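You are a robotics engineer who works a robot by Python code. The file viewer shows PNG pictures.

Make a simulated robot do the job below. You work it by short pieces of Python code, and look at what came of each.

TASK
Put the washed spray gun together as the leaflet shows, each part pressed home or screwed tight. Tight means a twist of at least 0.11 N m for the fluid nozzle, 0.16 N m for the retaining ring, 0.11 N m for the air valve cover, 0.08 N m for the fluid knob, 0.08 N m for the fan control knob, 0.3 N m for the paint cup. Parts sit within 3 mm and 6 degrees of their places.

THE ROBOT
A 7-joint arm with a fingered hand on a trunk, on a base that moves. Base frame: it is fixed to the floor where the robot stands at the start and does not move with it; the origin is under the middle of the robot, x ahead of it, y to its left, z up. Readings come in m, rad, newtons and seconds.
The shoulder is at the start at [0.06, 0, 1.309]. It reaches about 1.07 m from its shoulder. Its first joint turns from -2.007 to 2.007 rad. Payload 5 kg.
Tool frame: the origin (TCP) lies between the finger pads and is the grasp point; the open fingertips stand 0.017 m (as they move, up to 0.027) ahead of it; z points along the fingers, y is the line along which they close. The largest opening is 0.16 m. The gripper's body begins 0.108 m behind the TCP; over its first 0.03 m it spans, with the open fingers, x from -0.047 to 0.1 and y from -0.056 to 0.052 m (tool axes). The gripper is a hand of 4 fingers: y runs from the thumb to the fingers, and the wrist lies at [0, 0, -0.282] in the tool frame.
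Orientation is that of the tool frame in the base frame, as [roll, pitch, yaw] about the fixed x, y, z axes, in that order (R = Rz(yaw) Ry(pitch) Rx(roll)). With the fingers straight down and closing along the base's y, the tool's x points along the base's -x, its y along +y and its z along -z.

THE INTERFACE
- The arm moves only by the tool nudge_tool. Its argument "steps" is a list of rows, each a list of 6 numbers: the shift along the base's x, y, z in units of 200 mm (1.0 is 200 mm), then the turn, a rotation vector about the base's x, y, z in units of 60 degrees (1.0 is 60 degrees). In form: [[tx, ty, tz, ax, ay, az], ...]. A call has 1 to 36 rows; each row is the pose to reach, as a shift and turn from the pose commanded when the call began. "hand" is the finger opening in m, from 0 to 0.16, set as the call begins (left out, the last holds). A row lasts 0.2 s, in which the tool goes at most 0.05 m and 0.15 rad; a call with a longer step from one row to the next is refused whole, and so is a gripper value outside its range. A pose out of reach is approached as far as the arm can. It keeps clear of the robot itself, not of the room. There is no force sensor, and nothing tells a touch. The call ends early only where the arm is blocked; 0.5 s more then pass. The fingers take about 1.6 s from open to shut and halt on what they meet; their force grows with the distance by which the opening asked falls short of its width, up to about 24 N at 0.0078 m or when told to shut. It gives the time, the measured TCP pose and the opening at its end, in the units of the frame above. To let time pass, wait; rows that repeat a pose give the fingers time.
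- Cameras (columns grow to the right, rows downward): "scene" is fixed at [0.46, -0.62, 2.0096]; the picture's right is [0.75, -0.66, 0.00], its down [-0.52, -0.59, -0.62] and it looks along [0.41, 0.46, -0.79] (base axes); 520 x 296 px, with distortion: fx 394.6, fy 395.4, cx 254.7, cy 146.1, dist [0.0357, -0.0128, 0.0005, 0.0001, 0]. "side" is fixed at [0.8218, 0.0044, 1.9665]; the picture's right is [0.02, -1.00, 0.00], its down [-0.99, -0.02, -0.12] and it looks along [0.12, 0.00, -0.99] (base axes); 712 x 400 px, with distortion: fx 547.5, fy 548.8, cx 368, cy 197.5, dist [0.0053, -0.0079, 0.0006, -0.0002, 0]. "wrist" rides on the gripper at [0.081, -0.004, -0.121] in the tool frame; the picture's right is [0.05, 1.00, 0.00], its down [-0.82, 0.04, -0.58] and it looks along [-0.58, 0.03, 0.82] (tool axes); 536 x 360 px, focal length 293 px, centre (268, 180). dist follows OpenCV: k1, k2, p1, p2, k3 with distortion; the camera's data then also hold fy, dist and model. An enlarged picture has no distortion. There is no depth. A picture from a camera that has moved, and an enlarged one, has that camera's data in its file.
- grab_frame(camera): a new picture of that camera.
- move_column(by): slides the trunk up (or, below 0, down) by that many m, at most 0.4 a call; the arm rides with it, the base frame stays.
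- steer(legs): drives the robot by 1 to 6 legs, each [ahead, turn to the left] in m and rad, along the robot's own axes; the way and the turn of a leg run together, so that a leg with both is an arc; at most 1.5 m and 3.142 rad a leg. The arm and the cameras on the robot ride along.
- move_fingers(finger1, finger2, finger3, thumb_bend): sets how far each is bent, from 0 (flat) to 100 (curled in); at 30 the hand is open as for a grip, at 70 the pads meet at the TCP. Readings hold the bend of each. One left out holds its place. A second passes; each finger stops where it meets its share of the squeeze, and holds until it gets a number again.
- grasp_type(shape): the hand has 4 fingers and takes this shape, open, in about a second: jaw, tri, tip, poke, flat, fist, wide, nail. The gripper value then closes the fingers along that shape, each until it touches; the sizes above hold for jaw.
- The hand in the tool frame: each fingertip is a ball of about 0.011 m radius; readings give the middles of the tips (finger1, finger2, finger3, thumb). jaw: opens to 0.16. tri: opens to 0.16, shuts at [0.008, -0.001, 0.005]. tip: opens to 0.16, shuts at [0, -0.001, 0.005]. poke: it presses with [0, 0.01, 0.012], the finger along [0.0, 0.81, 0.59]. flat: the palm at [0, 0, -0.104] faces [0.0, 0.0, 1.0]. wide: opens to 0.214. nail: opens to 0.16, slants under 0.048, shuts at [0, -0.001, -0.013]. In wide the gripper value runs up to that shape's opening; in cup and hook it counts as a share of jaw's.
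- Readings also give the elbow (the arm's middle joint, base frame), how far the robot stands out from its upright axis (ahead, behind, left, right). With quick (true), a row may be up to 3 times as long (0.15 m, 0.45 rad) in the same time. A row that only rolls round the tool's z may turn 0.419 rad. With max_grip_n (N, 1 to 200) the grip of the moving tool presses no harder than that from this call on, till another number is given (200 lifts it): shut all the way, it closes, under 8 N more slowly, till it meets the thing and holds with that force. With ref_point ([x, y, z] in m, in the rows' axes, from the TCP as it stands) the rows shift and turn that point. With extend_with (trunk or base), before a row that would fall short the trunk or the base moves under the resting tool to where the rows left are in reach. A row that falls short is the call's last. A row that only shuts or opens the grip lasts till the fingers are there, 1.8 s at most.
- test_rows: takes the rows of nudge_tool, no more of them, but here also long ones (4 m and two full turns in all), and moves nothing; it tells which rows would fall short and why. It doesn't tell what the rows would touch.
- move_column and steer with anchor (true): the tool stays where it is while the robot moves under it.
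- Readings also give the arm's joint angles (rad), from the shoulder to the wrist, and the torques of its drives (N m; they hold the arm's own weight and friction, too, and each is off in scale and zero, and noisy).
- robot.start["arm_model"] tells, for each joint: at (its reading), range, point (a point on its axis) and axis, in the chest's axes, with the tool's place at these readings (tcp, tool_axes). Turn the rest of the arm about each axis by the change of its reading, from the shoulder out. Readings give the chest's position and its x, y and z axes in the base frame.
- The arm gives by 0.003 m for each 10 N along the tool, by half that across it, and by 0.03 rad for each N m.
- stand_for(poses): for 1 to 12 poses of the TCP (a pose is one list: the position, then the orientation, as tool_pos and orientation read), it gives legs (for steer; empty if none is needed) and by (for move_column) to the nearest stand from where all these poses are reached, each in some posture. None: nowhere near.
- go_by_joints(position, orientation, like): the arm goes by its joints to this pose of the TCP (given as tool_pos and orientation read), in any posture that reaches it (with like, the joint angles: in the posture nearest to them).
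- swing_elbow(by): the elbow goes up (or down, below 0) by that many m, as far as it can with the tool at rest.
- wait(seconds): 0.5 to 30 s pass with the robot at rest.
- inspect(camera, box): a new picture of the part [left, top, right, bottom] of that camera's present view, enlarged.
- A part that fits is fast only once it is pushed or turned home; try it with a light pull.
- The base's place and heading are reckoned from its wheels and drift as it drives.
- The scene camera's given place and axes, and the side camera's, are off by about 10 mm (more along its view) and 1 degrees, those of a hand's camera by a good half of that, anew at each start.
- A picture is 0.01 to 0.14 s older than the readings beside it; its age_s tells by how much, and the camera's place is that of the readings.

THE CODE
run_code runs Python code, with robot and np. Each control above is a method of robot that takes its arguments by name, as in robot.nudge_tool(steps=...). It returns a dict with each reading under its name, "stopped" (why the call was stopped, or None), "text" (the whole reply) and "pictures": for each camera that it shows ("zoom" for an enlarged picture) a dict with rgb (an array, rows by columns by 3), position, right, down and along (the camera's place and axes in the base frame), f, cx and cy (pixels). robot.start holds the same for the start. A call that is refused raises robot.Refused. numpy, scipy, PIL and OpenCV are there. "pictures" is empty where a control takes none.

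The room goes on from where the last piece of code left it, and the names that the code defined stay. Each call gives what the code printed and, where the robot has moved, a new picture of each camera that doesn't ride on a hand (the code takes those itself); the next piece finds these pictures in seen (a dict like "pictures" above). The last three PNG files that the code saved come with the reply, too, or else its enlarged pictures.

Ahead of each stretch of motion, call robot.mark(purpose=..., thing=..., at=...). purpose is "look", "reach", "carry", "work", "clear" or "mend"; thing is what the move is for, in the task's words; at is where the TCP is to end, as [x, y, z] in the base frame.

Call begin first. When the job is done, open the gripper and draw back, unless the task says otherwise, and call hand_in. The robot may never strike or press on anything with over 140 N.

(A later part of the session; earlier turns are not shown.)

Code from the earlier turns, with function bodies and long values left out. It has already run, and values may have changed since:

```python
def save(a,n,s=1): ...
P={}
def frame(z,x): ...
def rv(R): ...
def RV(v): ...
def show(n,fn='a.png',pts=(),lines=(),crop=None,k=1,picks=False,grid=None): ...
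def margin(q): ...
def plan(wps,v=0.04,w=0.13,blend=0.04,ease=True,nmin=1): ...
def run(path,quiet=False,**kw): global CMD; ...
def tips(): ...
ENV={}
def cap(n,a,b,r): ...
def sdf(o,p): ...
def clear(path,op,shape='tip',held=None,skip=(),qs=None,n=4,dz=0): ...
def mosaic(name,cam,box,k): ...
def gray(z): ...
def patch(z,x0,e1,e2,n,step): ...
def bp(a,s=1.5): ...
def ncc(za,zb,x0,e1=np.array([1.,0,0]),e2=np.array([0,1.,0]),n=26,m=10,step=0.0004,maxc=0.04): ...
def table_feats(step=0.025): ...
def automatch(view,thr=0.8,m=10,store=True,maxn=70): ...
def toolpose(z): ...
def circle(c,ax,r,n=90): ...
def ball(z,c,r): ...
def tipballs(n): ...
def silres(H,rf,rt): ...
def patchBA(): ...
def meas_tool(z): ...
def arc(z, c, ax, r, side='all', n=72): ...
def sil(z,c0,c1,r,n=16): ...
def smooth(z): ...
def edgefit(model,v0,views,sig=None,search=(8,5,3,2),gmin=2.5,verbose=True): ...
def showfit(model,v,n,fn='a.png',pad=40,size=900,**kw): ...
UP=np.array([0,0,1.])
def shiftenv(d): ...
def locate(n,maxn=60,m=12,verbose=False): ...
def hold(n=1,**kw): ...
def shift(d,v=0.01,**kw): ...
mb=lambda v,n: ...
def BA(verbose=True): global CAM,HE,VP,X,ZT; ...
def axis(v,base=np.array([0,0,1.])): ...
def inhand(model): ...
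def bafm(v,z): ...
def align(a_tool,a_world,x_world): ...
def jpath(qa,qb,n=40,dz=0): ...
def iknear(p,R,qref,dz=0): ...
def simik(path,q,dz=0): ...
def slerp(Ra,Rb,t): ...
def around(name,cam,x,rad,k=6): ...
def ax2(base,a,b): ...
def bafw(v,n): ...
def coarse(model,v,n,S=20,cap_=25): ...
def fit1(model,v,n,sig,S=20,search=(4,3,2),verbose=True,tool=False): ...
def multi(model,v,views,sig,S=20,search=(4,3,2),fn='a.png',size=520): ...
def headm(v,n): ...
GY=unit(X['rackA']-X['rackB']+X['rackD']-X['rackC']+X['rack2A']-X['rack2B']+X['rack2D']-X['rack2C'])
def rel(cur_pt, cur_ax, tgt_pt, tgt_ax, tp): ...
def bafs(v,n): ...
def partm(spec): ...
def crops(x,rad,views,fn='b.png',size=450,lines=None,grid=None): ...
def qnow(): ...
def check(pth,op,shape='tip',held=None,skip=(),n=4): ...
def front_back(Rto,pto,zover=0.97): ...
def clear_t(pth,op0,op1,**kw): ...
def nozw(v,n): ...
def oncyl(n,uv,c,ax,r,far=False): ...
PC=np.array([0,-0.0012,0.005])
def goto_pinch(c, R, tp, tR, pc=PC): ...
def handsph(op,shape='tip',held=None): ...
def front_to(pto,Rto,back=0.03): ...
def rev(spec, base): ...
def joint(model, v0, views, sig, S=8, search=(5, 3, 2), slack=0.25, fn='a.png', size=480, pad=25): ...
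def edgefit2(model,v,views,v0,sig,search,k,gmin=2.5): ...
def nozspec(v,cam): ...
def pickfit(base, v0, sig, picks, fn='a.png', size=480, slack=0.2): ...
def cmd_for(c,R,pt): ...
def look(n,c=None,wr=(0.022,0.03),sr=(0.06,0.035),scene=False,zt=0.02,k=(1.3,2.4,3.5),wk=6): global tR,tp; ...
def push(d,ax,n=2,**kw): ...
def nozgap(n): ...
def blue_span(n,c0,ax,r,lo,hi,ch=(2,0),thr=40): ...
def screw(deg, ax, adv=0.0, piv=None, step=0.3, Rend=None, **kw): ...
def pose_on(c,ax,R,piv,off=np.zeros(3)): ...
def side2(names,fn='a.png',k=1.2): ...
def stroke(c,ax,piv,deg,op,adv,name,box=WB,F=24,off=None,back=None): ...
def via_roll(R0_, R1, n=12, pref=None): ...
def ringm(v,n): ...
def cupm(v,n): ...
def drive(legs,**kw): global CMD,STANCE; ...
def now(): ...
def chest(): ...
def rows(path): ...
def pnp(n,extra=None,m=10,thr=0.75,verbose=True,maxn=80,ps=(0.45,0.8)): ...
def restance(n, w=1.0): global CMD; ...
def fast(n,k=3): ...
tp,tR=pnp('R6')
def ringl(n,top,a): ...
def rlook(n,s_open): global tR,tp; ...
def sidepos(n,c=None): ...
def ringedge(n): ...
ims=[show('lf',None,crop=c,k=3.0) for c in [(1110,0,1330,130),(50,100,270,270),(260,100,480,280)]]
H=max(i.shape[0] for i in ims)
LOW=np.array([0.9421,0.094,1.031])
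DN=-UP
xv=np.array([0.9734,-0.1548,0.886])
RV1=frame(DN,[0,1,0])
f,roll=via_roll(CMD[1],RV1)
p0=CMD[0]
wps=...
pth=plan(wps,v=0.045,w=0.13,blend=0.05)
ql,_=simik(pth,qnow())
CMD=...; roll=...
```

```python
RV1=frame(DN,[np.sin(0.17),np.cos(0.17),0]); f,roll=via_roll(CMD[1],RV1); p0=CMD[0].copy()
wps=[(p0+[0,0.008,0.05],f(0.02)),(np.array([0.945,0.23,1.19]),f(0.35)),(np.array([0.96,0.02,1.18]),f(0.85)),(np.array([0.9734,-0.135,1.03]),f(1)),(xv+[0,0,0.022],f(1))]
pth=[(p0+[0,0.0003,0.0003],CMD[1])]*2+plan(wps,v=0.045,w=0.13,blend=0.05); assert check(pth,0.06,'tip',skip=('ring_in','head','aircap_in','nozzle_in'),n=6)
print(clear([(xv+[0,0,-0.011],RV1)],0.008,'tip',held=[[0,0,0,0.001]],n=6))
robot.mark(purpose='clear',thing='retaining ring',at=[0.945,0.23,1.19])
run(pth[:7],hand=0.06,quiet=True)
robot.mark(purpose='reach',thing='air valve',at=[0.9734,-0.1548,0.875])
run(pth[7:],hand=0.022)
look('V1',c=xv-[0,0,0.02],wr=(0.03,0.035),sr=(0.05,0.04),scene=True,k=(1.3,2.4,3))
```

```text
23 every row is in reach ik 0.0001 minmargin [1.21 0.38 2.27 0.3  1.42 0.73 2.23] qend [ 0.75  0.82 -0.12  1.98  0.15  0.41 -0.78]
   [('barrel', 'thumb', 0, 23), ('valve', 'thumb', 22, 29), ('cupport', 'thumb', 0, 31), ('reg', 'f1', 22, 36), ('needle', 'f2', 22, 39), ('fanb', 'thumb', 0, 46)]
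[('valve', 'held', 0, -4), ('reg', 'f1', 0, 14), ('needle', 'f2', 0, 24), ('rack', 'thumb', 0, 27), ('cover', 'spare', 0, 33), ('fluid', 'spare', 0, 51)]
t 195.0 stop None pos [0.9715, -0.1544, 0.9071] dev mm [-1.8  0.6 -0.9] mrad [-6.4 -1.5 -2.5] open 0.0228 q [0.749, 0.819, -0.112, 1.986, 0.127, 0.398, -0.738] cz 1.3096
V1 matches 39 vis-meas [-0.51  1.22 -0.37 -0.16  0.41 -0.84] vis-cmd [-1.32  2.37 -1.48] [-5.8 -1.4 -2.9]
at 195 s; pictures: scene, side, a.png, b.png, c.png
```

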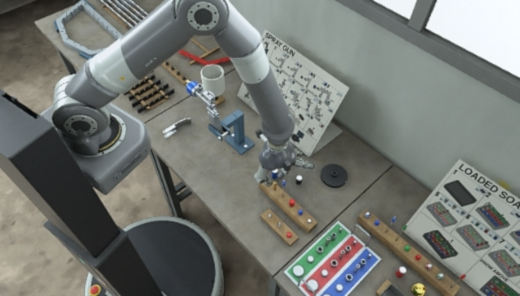

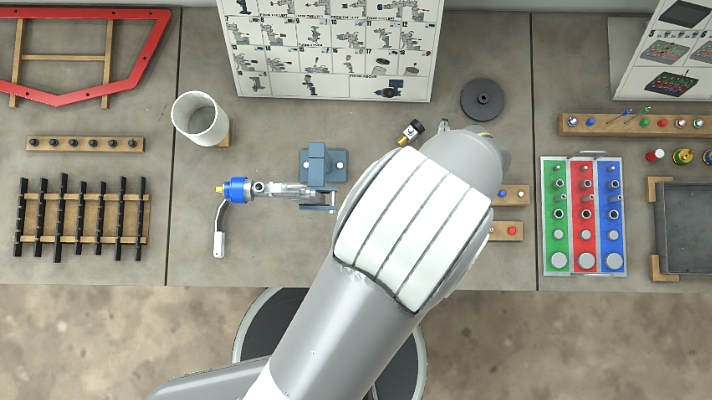

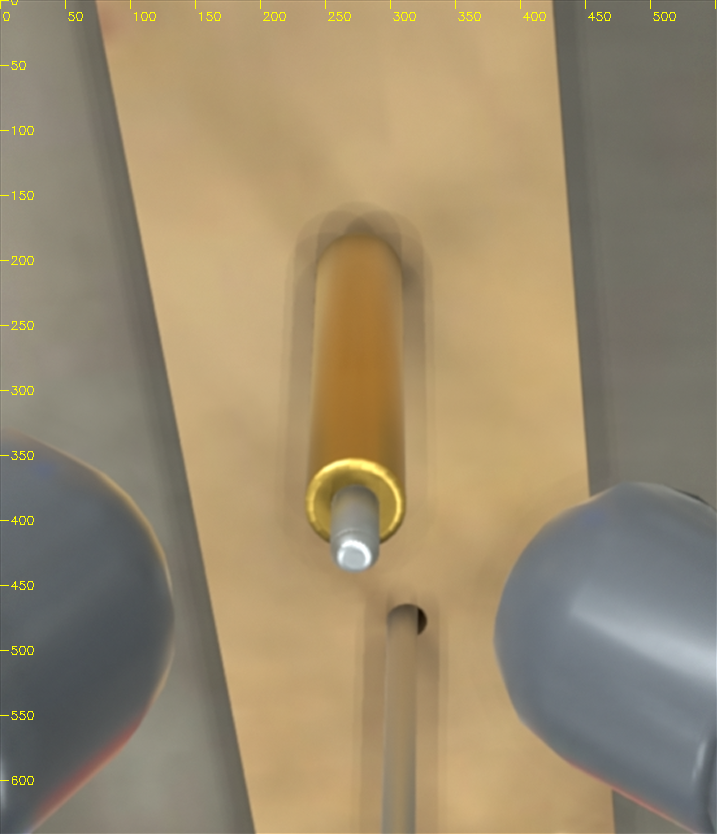

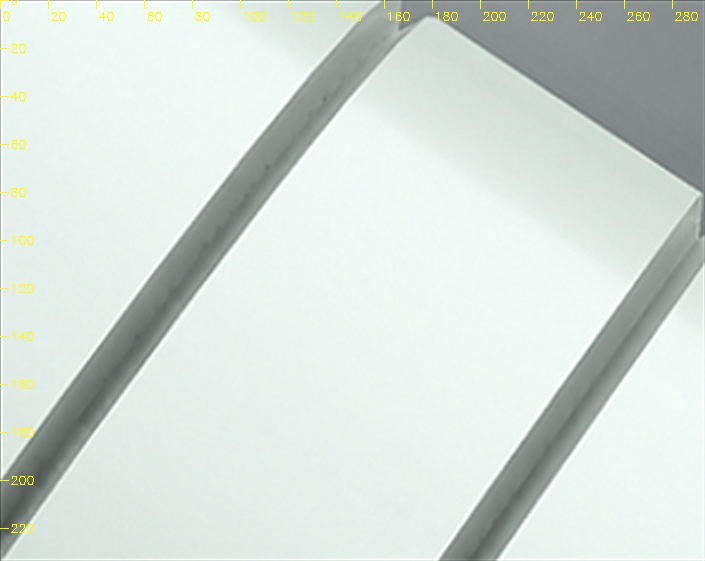

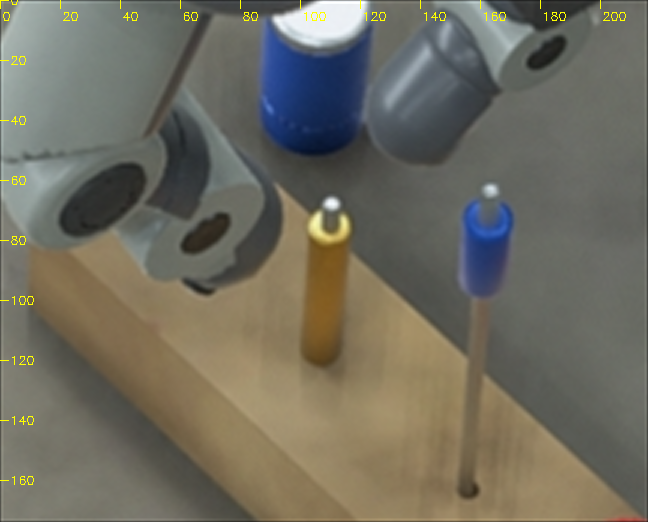

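```python
pk={'V1z':(1.3,[(('p',0),[(354,554)]),(lambda v:('a',v[6],v[5]),[(355,459),(306,502),(405,502)]),(lambda v:('a',v[7],v[5]),[(358,235)]),(lambda v:('s',10,50,v[5]),[(316,280),(402,280)])]),
'vs':(1.2,[(('p',0),[(412,329)]),(lambda v:('a',v[6],v[5]),[(408,319),(394,333),(422,333)]),(lambda v:('a',v[7],v[5]),[(387,366),(374,353)])]),
'V1c':(3,[(('p',0),[(332,204)]),(lambda v:('a',v[6],v[5]),[(308,228),(351,228),(329,245)]),(lambda v:('a',v[7],v[5]),[(321,366)])])}
v=pickfit(UP,np.r_[xv*1000,0,0,3.75,8,52],[5,5,5,30,30,1,3,5],pk,slack=0.6)
xv=v[:3]/1000; av=ax2(UP,v[3],v[4]); print(av, v[2]-v[7])
```

```text
fit [ 973.18 -154.92  887.74   -0.99    3.65    3.92    7.78   51.48] sd [0.22 0.44 0.8  1.82 4.62 0.04 0.21 0.54] slack [-0.01 -0.    0.01 -0.1   0.08  0.24] 
 res [-0.2  0.  -0.1 -0.7 -0.2  0.1 -1.   0.6 -0.1  0.2 -0.3  0.1 -0.2 -0.6 -0.5  0.2 -0.1  0.2  0.1  0.1  0.1]
[-0.001   0.0036  1.    ] 836.2635300789517
at 195 s; pictures: a.png
```

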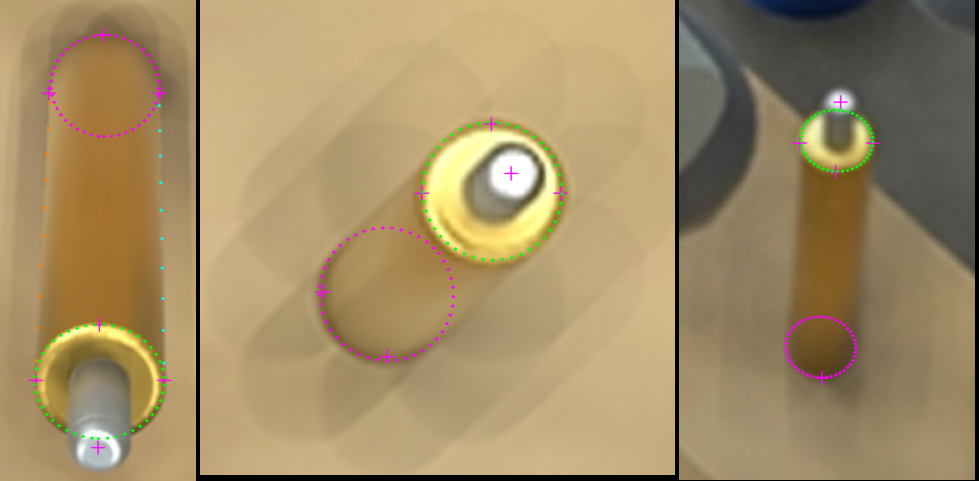

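```python
c=np.array([xv[0],xv[1]-0.0001,0.872]); w=rv(tR@CMD[1].T); Rg=RV(-0.8*w)@CMD[1]
pg=goto_pinch(c,RV1,tp,tR)
run(plan([(pg+[0,0,0.015],Rg),(pg,Rg)],v=0.02))
fast('V2'); tp,tR=pnp('V2'); print('pinch',(tp+tR@PC-c)*1000, rv(tR@RV1.T)*1000)
around('V2z','wrist',c,(0.03,0.035)); show('V2z','a.png',k=0.9,pts=[tp+tR@PC,c,xv])
```

```text
t 195.9 stop None pos [0.9734, -0.1556, 0.8777] dev mm [-2.1  2.2 -0.8] mrad [ 3.3 -1.9 -4.8] open 0.0228 q [0.778, 0.894, -0.087, 1.943, 0.14, 0.37, -0.745] cz 1.3096
V2 matches 31 vis-meas [ 0.46  0.8  -0.53 -0.63  0.6  -0.59] vis-cmd [-1.54  2.8  -1.49] [ 2.3 -0.7 -5.8]
pinch [-0.2224  0.4678 -0.0101] [ 6.9629  0.4125 -3.4574]
at 196 s; pictures: scene, side, z.png, a.png
```

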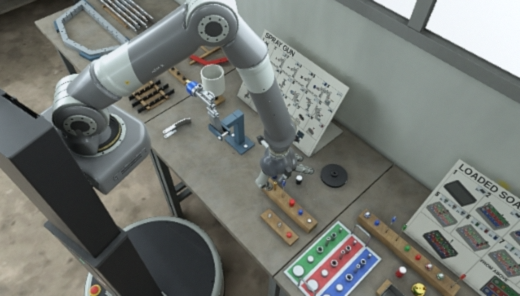

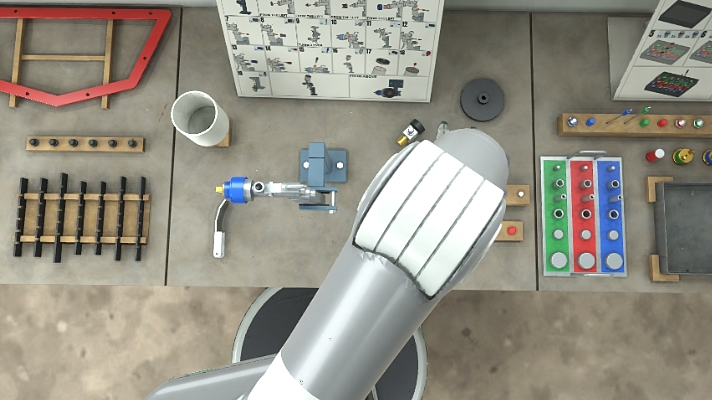

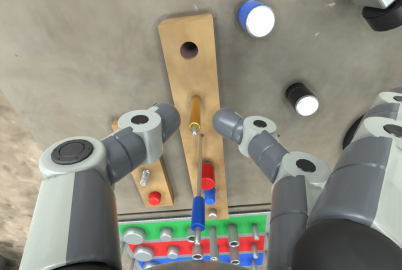

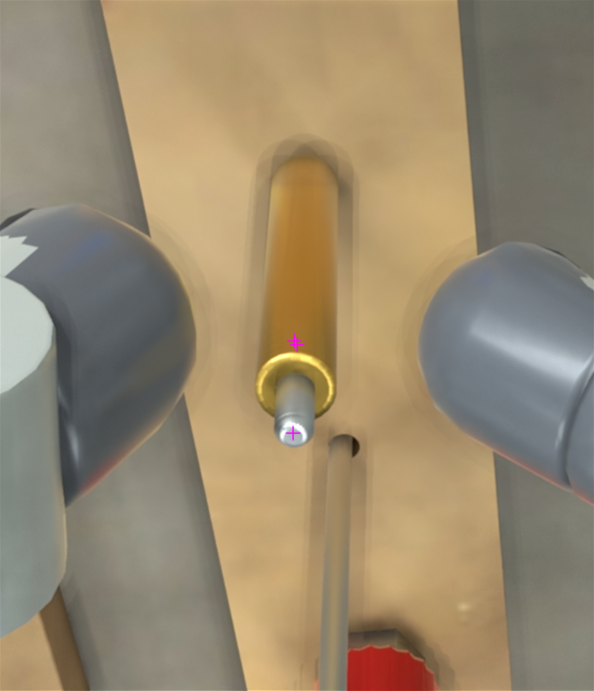

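```python
hold(2,hand=0.0,max_grip_n=22,quiet=True); tips(); around('V3z','wrist',c,(0.03,0.035))
ENV.pop('valve',None)
robot.mark(purpose='carry',thing='air valve',at=[0.942,0.075,1.031])
p0=CMD[0].copy(); run([(p0+[0,0,d],CMD[1]) for d in(0.006,0.016,0.03,0.045)]); tips()
fast('V4'); tp,tR=pnp('V4'); cc=tp+tR@[0,0,0.025]
around('V4z','wrist',cc,(0.025,0.04)); around('V4c','scene',cc,(0.05,0.05))
save(np.hstack([show('V3z',None,k=0.9,crop=(100,0,560,700)),show('V4z',None,k=0.9,crop=(0,0,460,700))]),'a.png'); show('V4c','b.png',k=3,grid=20)
```

```text
tips [[0.0291, 0.105, 0.0], [0.0007, 0.0106, 0.0053], [-0.0301, 0.1046, -0.0008], [0.0001, -0.0125, 0.003]] bend [19.0, 70.0, 18.0, 69.0] open 0.0059
t 199.0 stop None pos [0.9748, -0.155, 0.9214] dev mm [-0.7  2.8 -2.1] mrad [ 3.  -4.  -4.8] open 0.0058 q [0.759, 0.787, -0.108, 1.983, 0.106, 0.447, -0.75] cz 1.3095
tips [[0.0299, 0.0974, 0.0043], [0.0007, 0.0106, 0.0053], [-0.031, 0.0955, 0.0037], [0.0001, -0.0125, 0.003]] bend [25.0, 70.0, 27.0, 69.0] open 0.0058
V4 matches 40 vis-meas [-1.14  0.43  0.37 -0.73  0.29 -1.56] vis-cmd [-1.38  3.34 -1.38] [ 1.8 -3.2 -5.8]
at 199 s; pictures: scene, side, z.png, a.png, b.png
```

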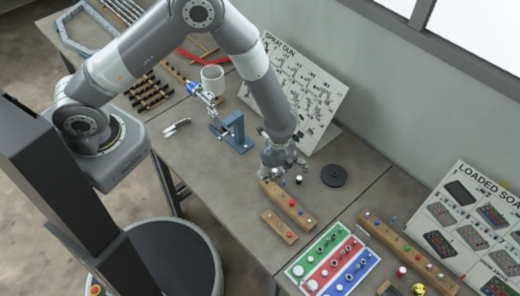

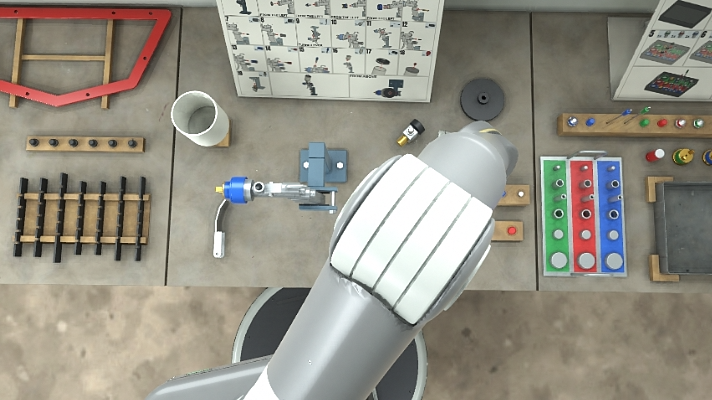

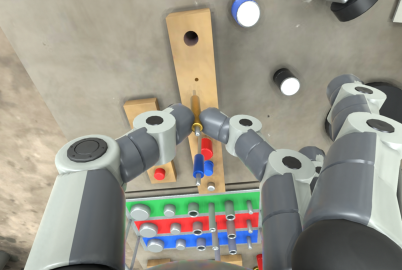

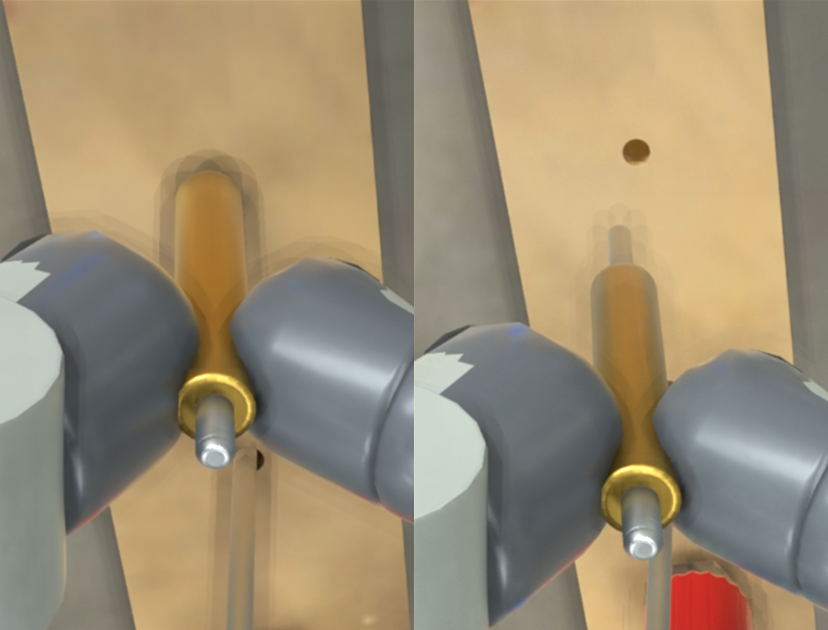

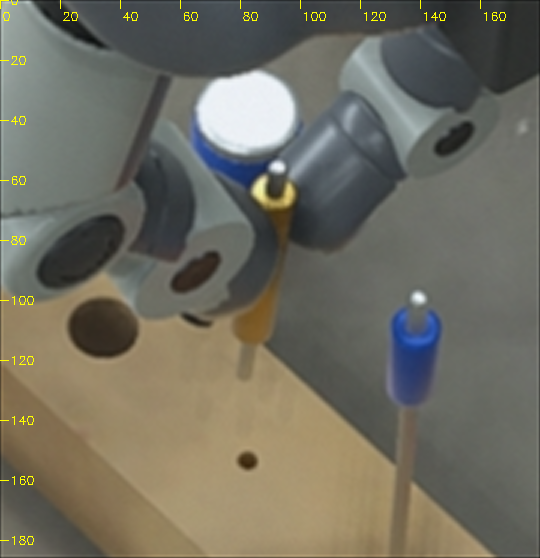

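```python
def RB(deg): return frame(GY,[-np.sin(np.radians(deg)),0,np.cos(np.radians(deg))])
Rb=RB(55); f2,roll=via_roll(CMD[1],Rb); print(roll)
pB=LOW-GY*0.016-Rb@[0,-0.002,0.060]
wps=[(CMD[0]+[-0.002,0.005,0.045],f2(0.0,0.3)),(np.array([0.96,-0.115,1.02]),f2(0.15,1)),(np.array([0.944,-0.03,1.04]),f2(0.85,1)),(pB-GY*0.015,Rb),(pB,Rb)]
pth=plan(wps,v=0.04,w=0.12,blend=0.03); assert check(pth,0.008,'tip',held=[[0,0,z,0.004] for z in(0.02,0.04,0.056)],n=6)
run(pth); tips()
look('V5',c=LOW-GY*0.025,wr=(0.025,0.04),sr=(0.07,0.03),scene=(0.07,0.06),k=(1.5,2.4,3))
```

```text
-1.1353852180201918
23 every row is in reach ik 0.0 minmargin [0.46 0.93 2.02 0.54 2.6  0.95 0.44] qend [ 1.49  1.36  0.55  1.6  -0.24  1.88 -2.56]
   [('lowb', 'held', 22, 14), ('handle2', 'held', 22, 21), ('needle', 'thumb', 0, 24), ('barrel', 'held', 22, 35), ('rack', 'held', 0, 39), ('handle', 'held', 22, 41)]
t 204.0 stop None pos [0.9448, 0.0183, 1.0303] dev mm [ 1.   0.5 -2.3] mrad [-0.2  0.1 -1.7] open 0.0058 q [1.496, 1.37, 0.559, 1.604, -0.239, 1.874, -2.548] cz 1.3096
tips [[0.0303, 0.0956, 0.0049], [0.0007, 0.0106, 0.0053], [-0.031, 0.0955, 0.0037], [0.0001, -0.0125, 0.003]] bend [25.0, 70.0, 27.0, 69.0] open 0.0058
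V5 matches 51 vis-meas [-0.72  0.25  0.02 -0.12  0.88  0.57] vis-cmd [ 0.49  0.63 -1.96] [ 0.2  0.7 -1.3]
at 204 s; pictures: scene, side, a.png, b.png, c.png
```

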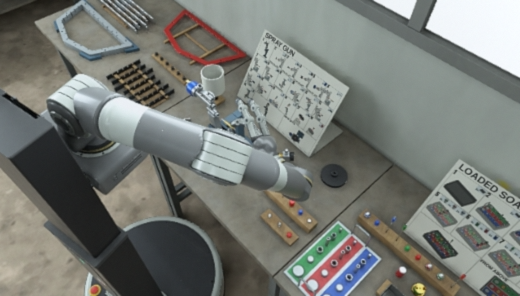

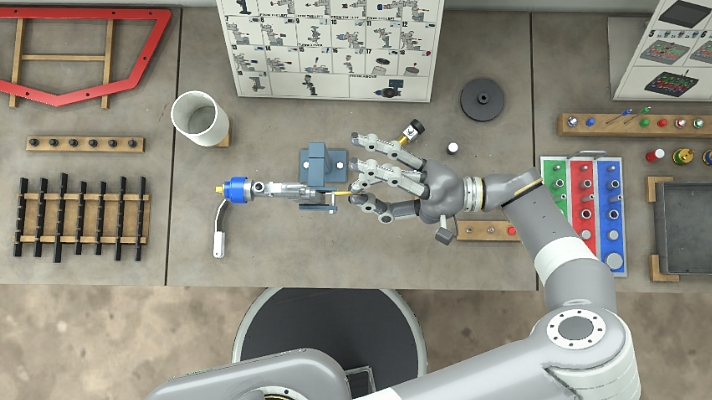

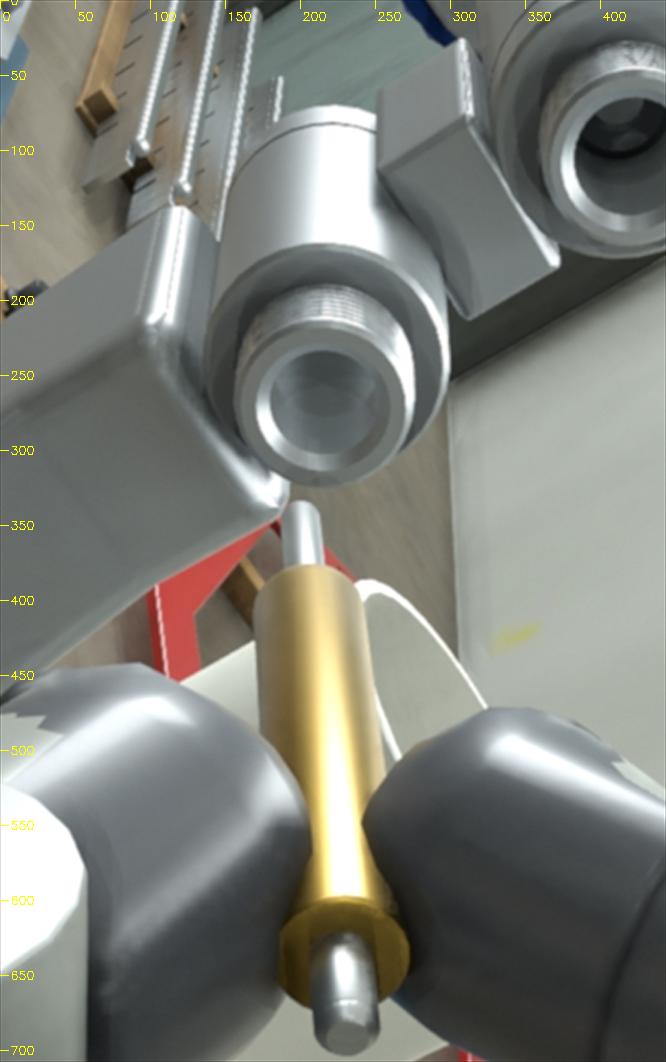

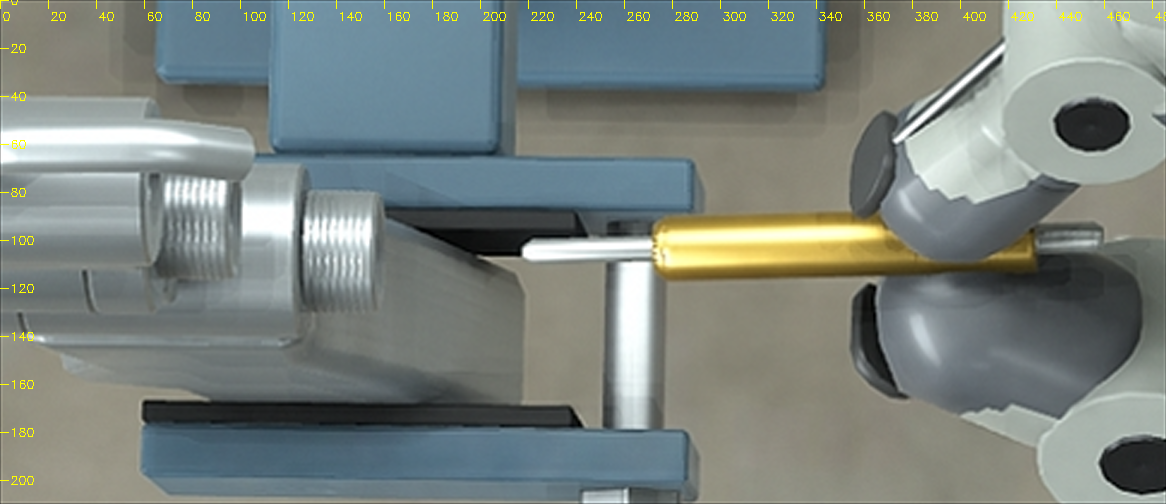

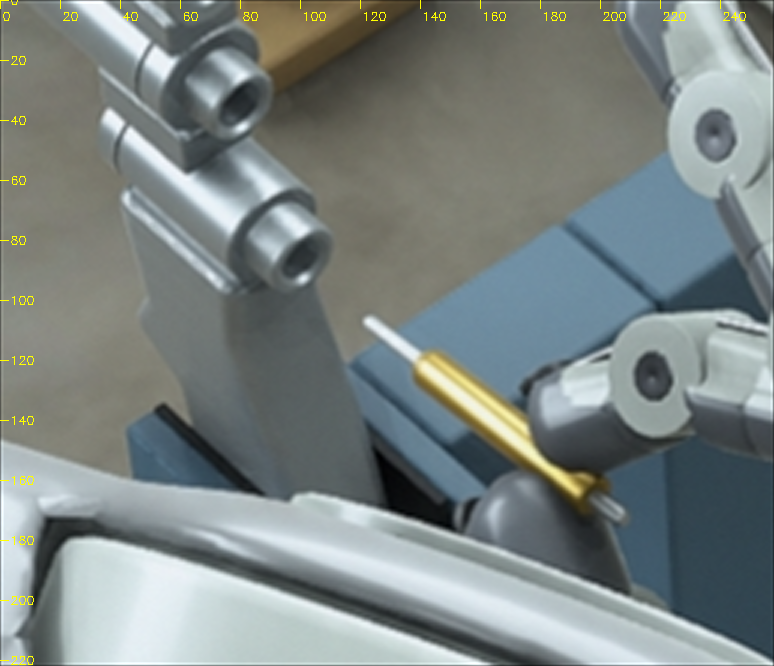

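```python
pk={'V5z':(1.5,[(lambda v:('a',1,v[5]),[(323,350),(272,402),(376,402),(323,454)]),(lambda v:('a',0.6,v[6]),[(323,486),(235,405),(414,400)]),(lambda v:('a',v[8],v[7]),[(325,243),(205,350),(450,350)])]),
'V5s':(2.4,[(lambda v:('s',1,8,v[6]),[(340,191),(340,310)]),(('a',0,6.3),[(384,250)])]),
'V5c':(3,[(('p',0.5),[(300,258)]),(lambda v:('a',0.6,v[6]),[(331,250),(297,288)])])}
v=pickfit(-GY,np.r_[LOW*1000,0,0,4.3,7,10,9],[5,5,5,3,3,1,1,1,2],pk,slack=0.1,fn='a.png'); LOWm=v[:3]/1000
pk={'V5z':(1.5,[(('a',0.6,1.5),[(302,501)]),(('s',1,14,1.5),[(283,545),(323,545)]),(lambda v:('a',v[5]+0.3,3.9),[(308,564)]),(('s',16,50,3.92),[(256,640),(371,640)]),(lambda v:('a',v[5]+43.6,3.92),[(343,897),(278,955),(410,955)]),(lambda v:('p',v[5]+51.8),[(346,1035)])]),
'V5s':(2.4,[(('p',0),[(522,250)]),(lambda v:('p',v[5]),[(654,250)]),(('s',16,50,3.92),[(680,218),(680,279),(860,212),(860,275)]),(lambda v:('p',v[5]+51.8),[(1103,237)])]),
'V5c':(3,[(('p',0),[(366,319)]),(lambda v:('p',v[5]+51.8),[(623,518)])])}
v=pickfit(GY,np.r_[(LOW-GY*0.016)*1000,0,0,15],[8,8,8,100,100,3],pk,slack=0.1,fn='b.png'); vt=v[:3]/1000; va=ax2(GY,v[3],v[4])
print('port',LOWm,'tip-port',(vt-LOWm)*1000,'axis',va-GY,'in tool',tR.T@(vt-tp)*1000,tR.T@va)
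```

```text
fit [ 941.94   94.03 1029.87   -0.81   -1.09    4.39    7.31   10.44    9.19] sd [0.09 0.2  0.08 3.   2.98 0.06 0.06 0.07 0.36] slack [ 0.    0.01  0.01  0.04 -0.07 -0.03] 
 res [ 0.3 -0.3 -1.4  1.4 -0.5  0.6  0.3 -0.1 -0.6  0.7 -0.9  0.3  0.1 -0.6 -0.2 -0.1 -0.2]
fit [ 942.5    76.58 1027.75  -36.33  -55.24   17.14] sd [0.13 0.26 0.11 2.79 2.   0.34] slack [ 0.01  0.03 -0.07  0.24 -0.07 -0.04] 
 res [ 1.7  0.3  0.3 -1.6  0.5 -1.6  0.5  1.9 -0.8 -2.7  0.3 -1.2 -1.  -5.3  0.8  1.3 -0.5  1.1  0.1  2.7  1.  -0.4 -0.4 -0.4 -0. ]
port [0.9419 0.094  1.0299] tip-port [  0.5666 -17.4449  -2.1216] axis [-0.0362 -0.0024 -0.0551] in tool [-0.5133 -3.2285 57.9517] [-0.001  -0.0669  0.9978]
at 204 s; pictures: a.png, b.png
```

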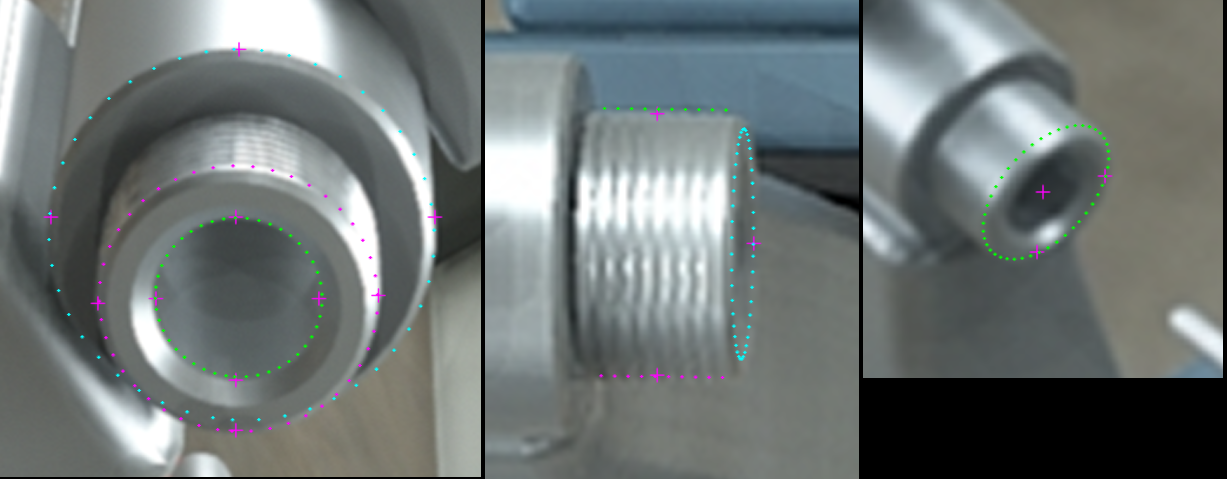

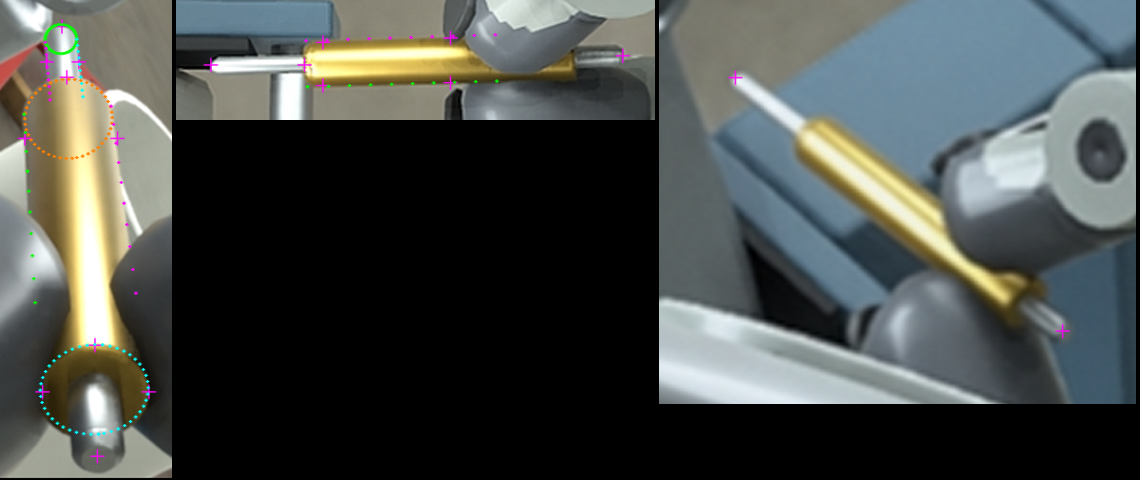

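```python
LOW=LOWm.copy()
p1,R1=rel(vt,va,LOW-GY*0.004,GY,tp); p2,R2=rel(vt,va,LOW+GY*0.012,GY,tp)
run(plan([(p1,R1),(p2,R2)],v=0.01,w=0.05,blend=0.003))
look('V6',c=LOW-GY*0.015,wr=(0.02,0.035),sr=(0.06,0.025),scene=(0.05,0.04),k=(1.5,2.4,3))
def vl(n,t,a): return sil(n,t-a*0.0165,t-a*0.0603,0.00392,n=30)+[arc(n,t-a*0.0603,a,0.00392,'all',n=60),arc(n,t-a*0.0165,a,0.00392,'all',n=60)]
for n,fn,k in(('V6z','a.png',1.5),('V6s','b.png',2.6),('V6c','c.png',4)): show(n,fn,k=k,grid=50,lines=vl(n,LOW+GY*0.012,GY)+[arc(n,LOW+GY*0.001,GY,0.0044,'all',n=60)])
```

```text
t 205.4 stop None pos [0.9401, 0.0494, 1.0292] dev mm [-1.   2.2 -2.4] mrad [-2.9  1.2 -1.1] open 0.0058 q [1.506, 1.391, 0.56, 1.684, -0.161, 1.792, -2.545] cz 1.3096
V6 matches 38 vis-meas [-0.39  0.3   0.28  0.46  1.29 -0.5 ] vis-cmd [-1.63  1.92 -2.19] [-2.1  3.8 -0.3]
at 205 s; pictures: scene, side, a.png, b.png, c.png
```

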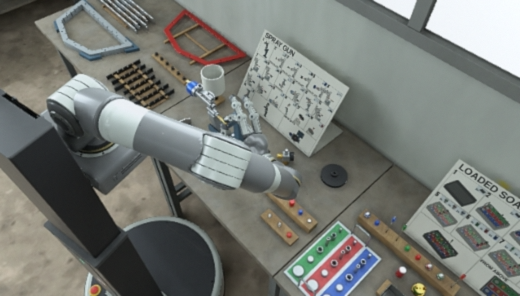

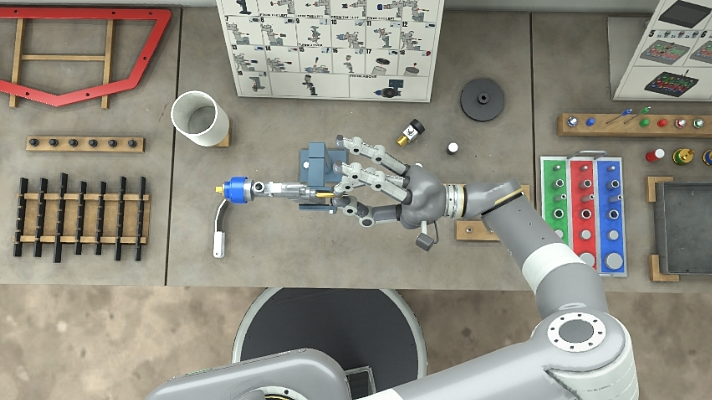

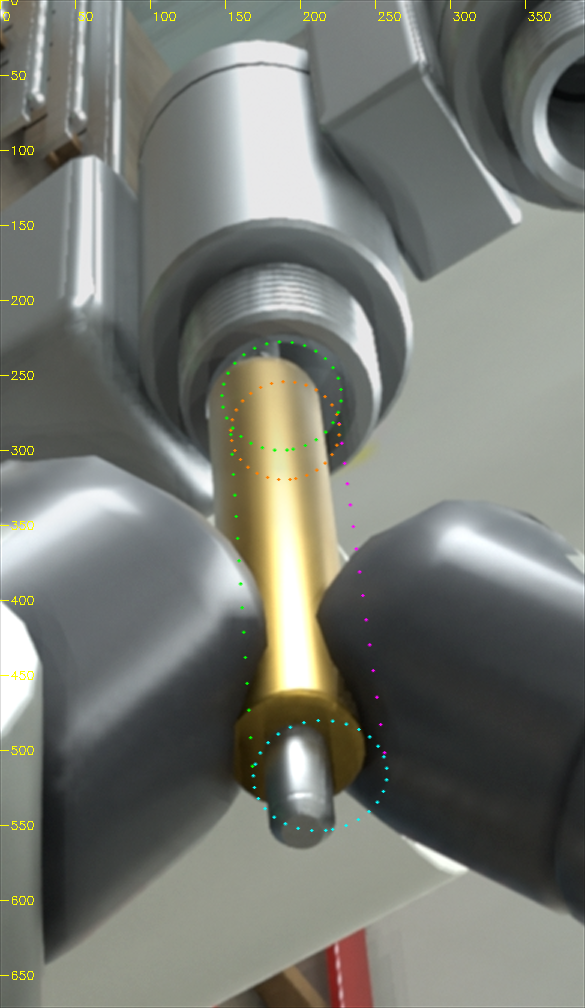

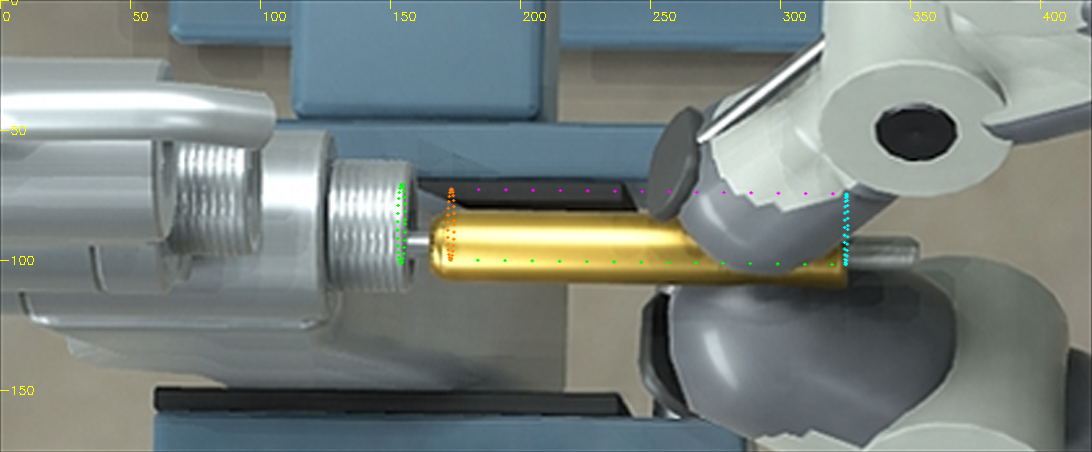

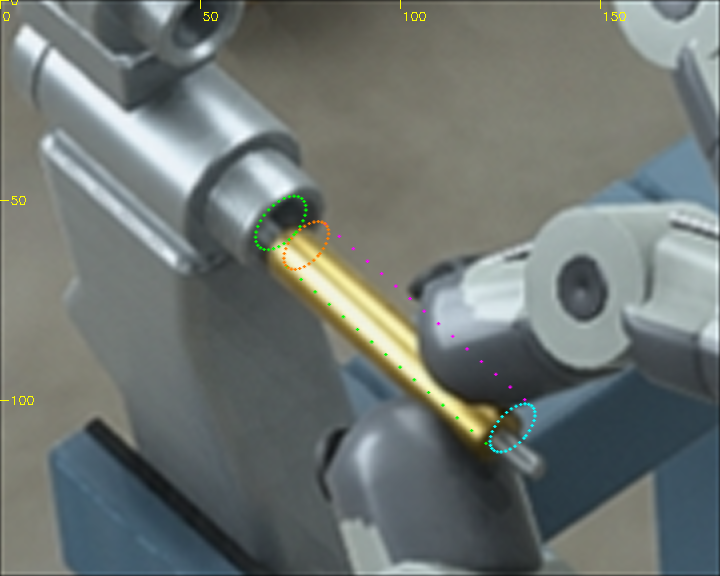

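```python
pk={'V6z':(1.5,[(('a',0.4,3.92),[(265,357)]),(('s',1,30,3.92),[(211,440),(324,440),(214,520),(333,520)]),(lambda v:('a',v[5],3.92),[(298,690),(235,745),(366,745)]),(lambda v:('p',v[5]+7.8),[(302,828)])]),
'V6s':(2.6,[(('p',0),[(432,245)]),(('s',1,40,3.92),[(470,211),(470,282),(650,212),(650,284)]),(lambda v:('p',v[5]+7.8),[(918,253)])]),
'V6c':(4,[(lambda v:('p',v[5]+7.8),[(536,468)])])}
v=pickfit(GY,np.r_[(LOW-GY*0.003)*1000,0,0,45],[8,8,8,30,30,2],pk,slack=0.1,fn='a.png'); vb=v[:3]/1000; va=ax2(GY,v[3],v[4])
print('front-port',(vb-LOW)*1000,'axis',va-GY)
pk={'V6z':(1.5,[(('a',9.19,10.44),[(275,217),(141,320),(412,325)]),(('a',0.6,7.31),[(180,385),(381,395)])]),
'V6s':(2.6,[(('s',1,8,7.31),[(370,160),(370,292)]),(('a',0,6.3),[(416,225)])])}
v=pickfit(-GY,np.r_[LOW*1000,0,0],[1,1,1,1,1],pk,slack=0.1,fn='b.png'); print(v[:3]-LOW*1000)
```

```text
fit [ 939.97   91.29 1029.28    9.17  -11.89   45.71] sd [0.13 0.26 0.1  3.2  2.56 0.3 ] slack [ 0.01  0.01 -0.03  0.12 -0.01 -0.05] 
 res [ 0.8 -0.4 -1.   1.   0.5 -1.8  2.8 -0.5 -2.5  0.8 -1.   0.4  0.7  0.8 -0.3  0.2  0.4 -0.2 -0.1 -0.6]
front-port [-1.9676 -2.7315 -0.5862] axis [ 0.0092 -0.0001 -0.0119]
fit [ 941.72   93.9  1029.91   -0.05   -0.08] sd [0.1  0.21 0.08 1.   1.  ] slack [ 0.    0.   -0.02  0.02] 
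 res [-0.3 -0.1  0.4  1.4  0.6 -0.1 -0.2 -0.2]
[-0.2225 -0.1241  0.0386]
at 205 s; pictures: a.png, b.png
```

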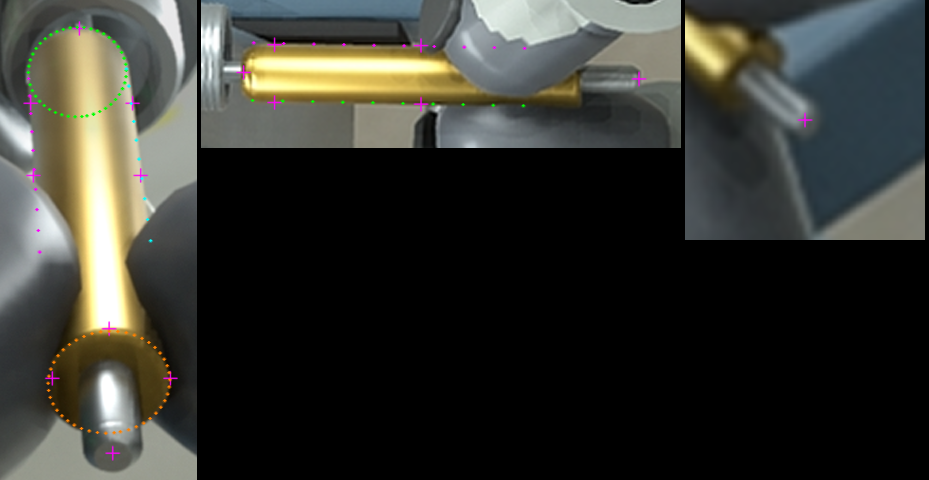

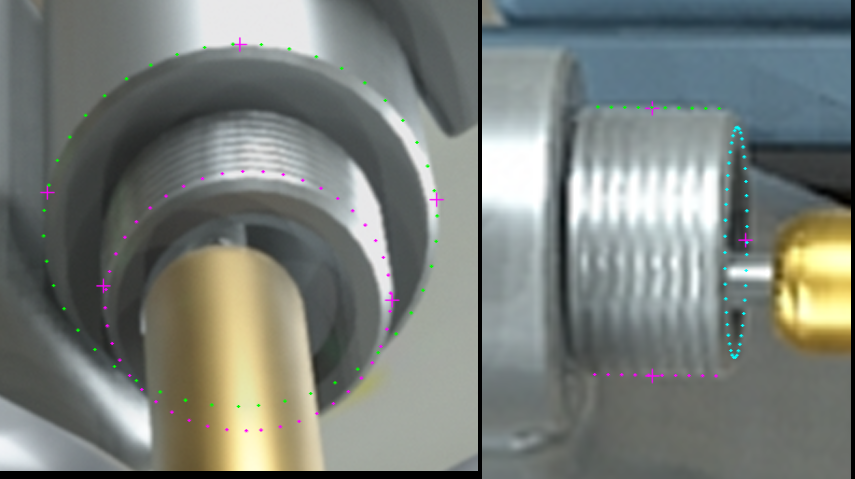

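```python
LOW=LOW+[-0.0001,0,0]
p1,R1=rel(vb,va,LOW-GY*0.002,GY,tp)
run([(p1,R1)]+[(p1+GY*d,R1) for d in(0.002,0.005,0.009,0.012)])
def vl(n,t,a): return sil(n,t,t-a*0.0457,0.00392,n=30)+[arc(n,t-a*0.0457,a,0.00392,'all',n=60)]
def vlook(n,d):
    look(n,c=LOW-GY*0.012,wr=(0.02,0.03),sr=(0.06,0.025),scene=(0.05,0.04),k=(1.5,2.4,3))
    for m,fn,k in((n+'z','a.png',1.3),(n+'s','b.png',2.6),(n+'c','c.png',4)): show(m,fn,k=k,grid=50,lines=vl(m,LOW+GY*d,GY)+[arc(m,LOW+GY*0.001,GY,0.0044,'all',n=60)])
vlook('V7',0.010)
```

```text
t 206.8 stop None pos [0.9429, 0.0605, 1.0294] dev mm [-0.4  0.6 -2.2] mrad [-4.3  6.2  0.3] open 0.0057 q [1.494, 1.4, 0.565, 1.693, -0.148, 1.778, -2.538] cz 1.3096
V7 matches 35 vis-meas [ 0.15  0.15  0.77  0.88 -0.8  -0.89] vis-cmd [-0.89  0.71 -1.96] [-2.2  5.1 -1.2]
at 207 s; pictures: scene, side, a.png, b.png, c.png
```

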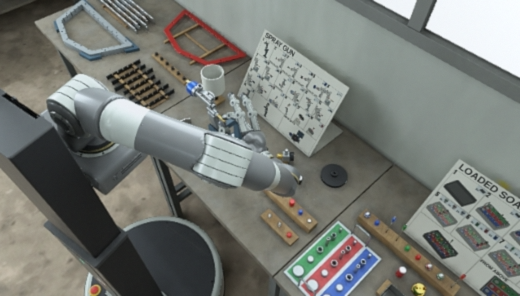

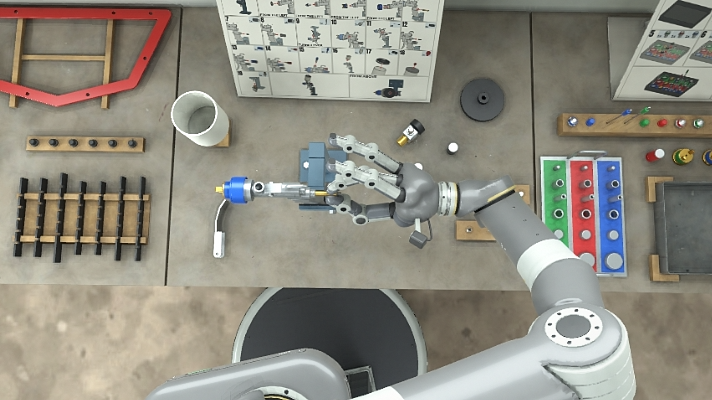

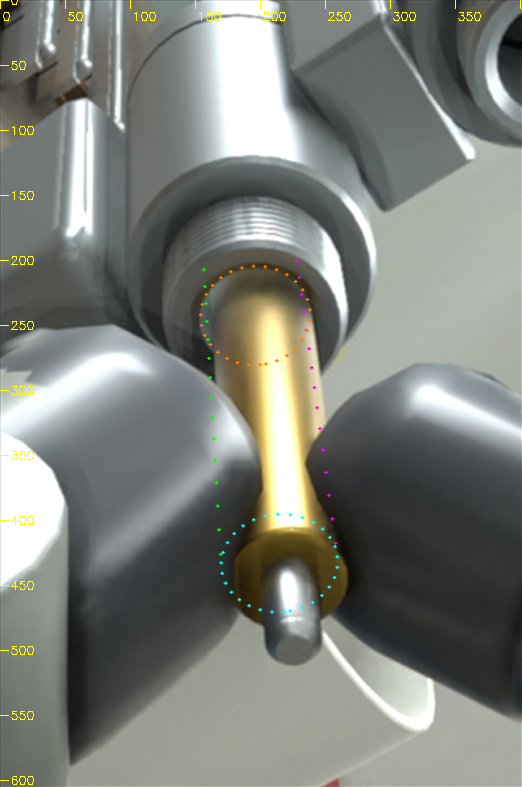

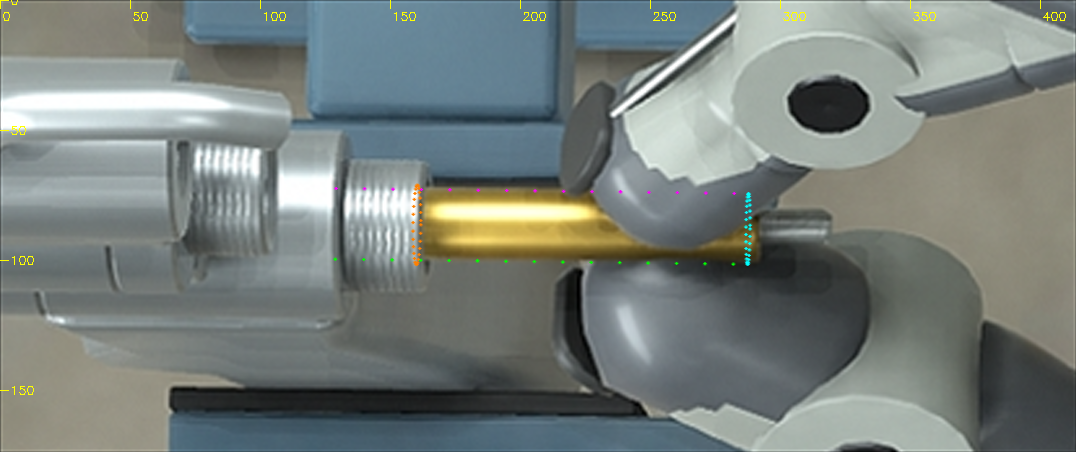

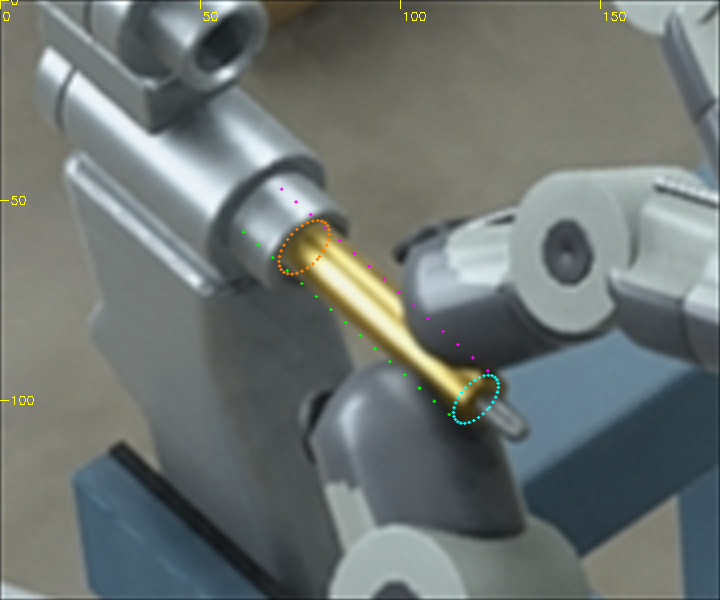

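```python
p1=CMD[0]+[-0.0003,0,-0.0003]
run([(p1+GY*d,CMD[1]) for d in(0.004,0.009,0.013,0.016,0.018)]); tips()
vlook('V8',0.027)
```

```text
t 208.0 stop None pos [0.9419, 0.0795, 1.029] dev mm [-1.   1.6 -2.3] mrad [-4.3  6.2  0.3] open 0.0057 q [1.473, 1.395, 0.559, 1.73, -0.105, 1.728, -2.539] cz 1.3097
tips [[0.0303, 0.0956, 0.0049], [0.0007, 0.0106, 0.0053], [-0.031, 0.0955, 0.0037], [0.0001, -0.0125, 0.003]] bend [25.0, 70.0, 27.0, 69.0] open 0.0057
V8 matches 28 vis-meas [ 0.14  0.59  0.23  0.21 -0.02 -0.45] vis-cmd [-0.84  1.41 -2.19] [-2.5  4.4 -0.8]
at 208 s; pictures: scene, side, a.png, b.png, c.png
```

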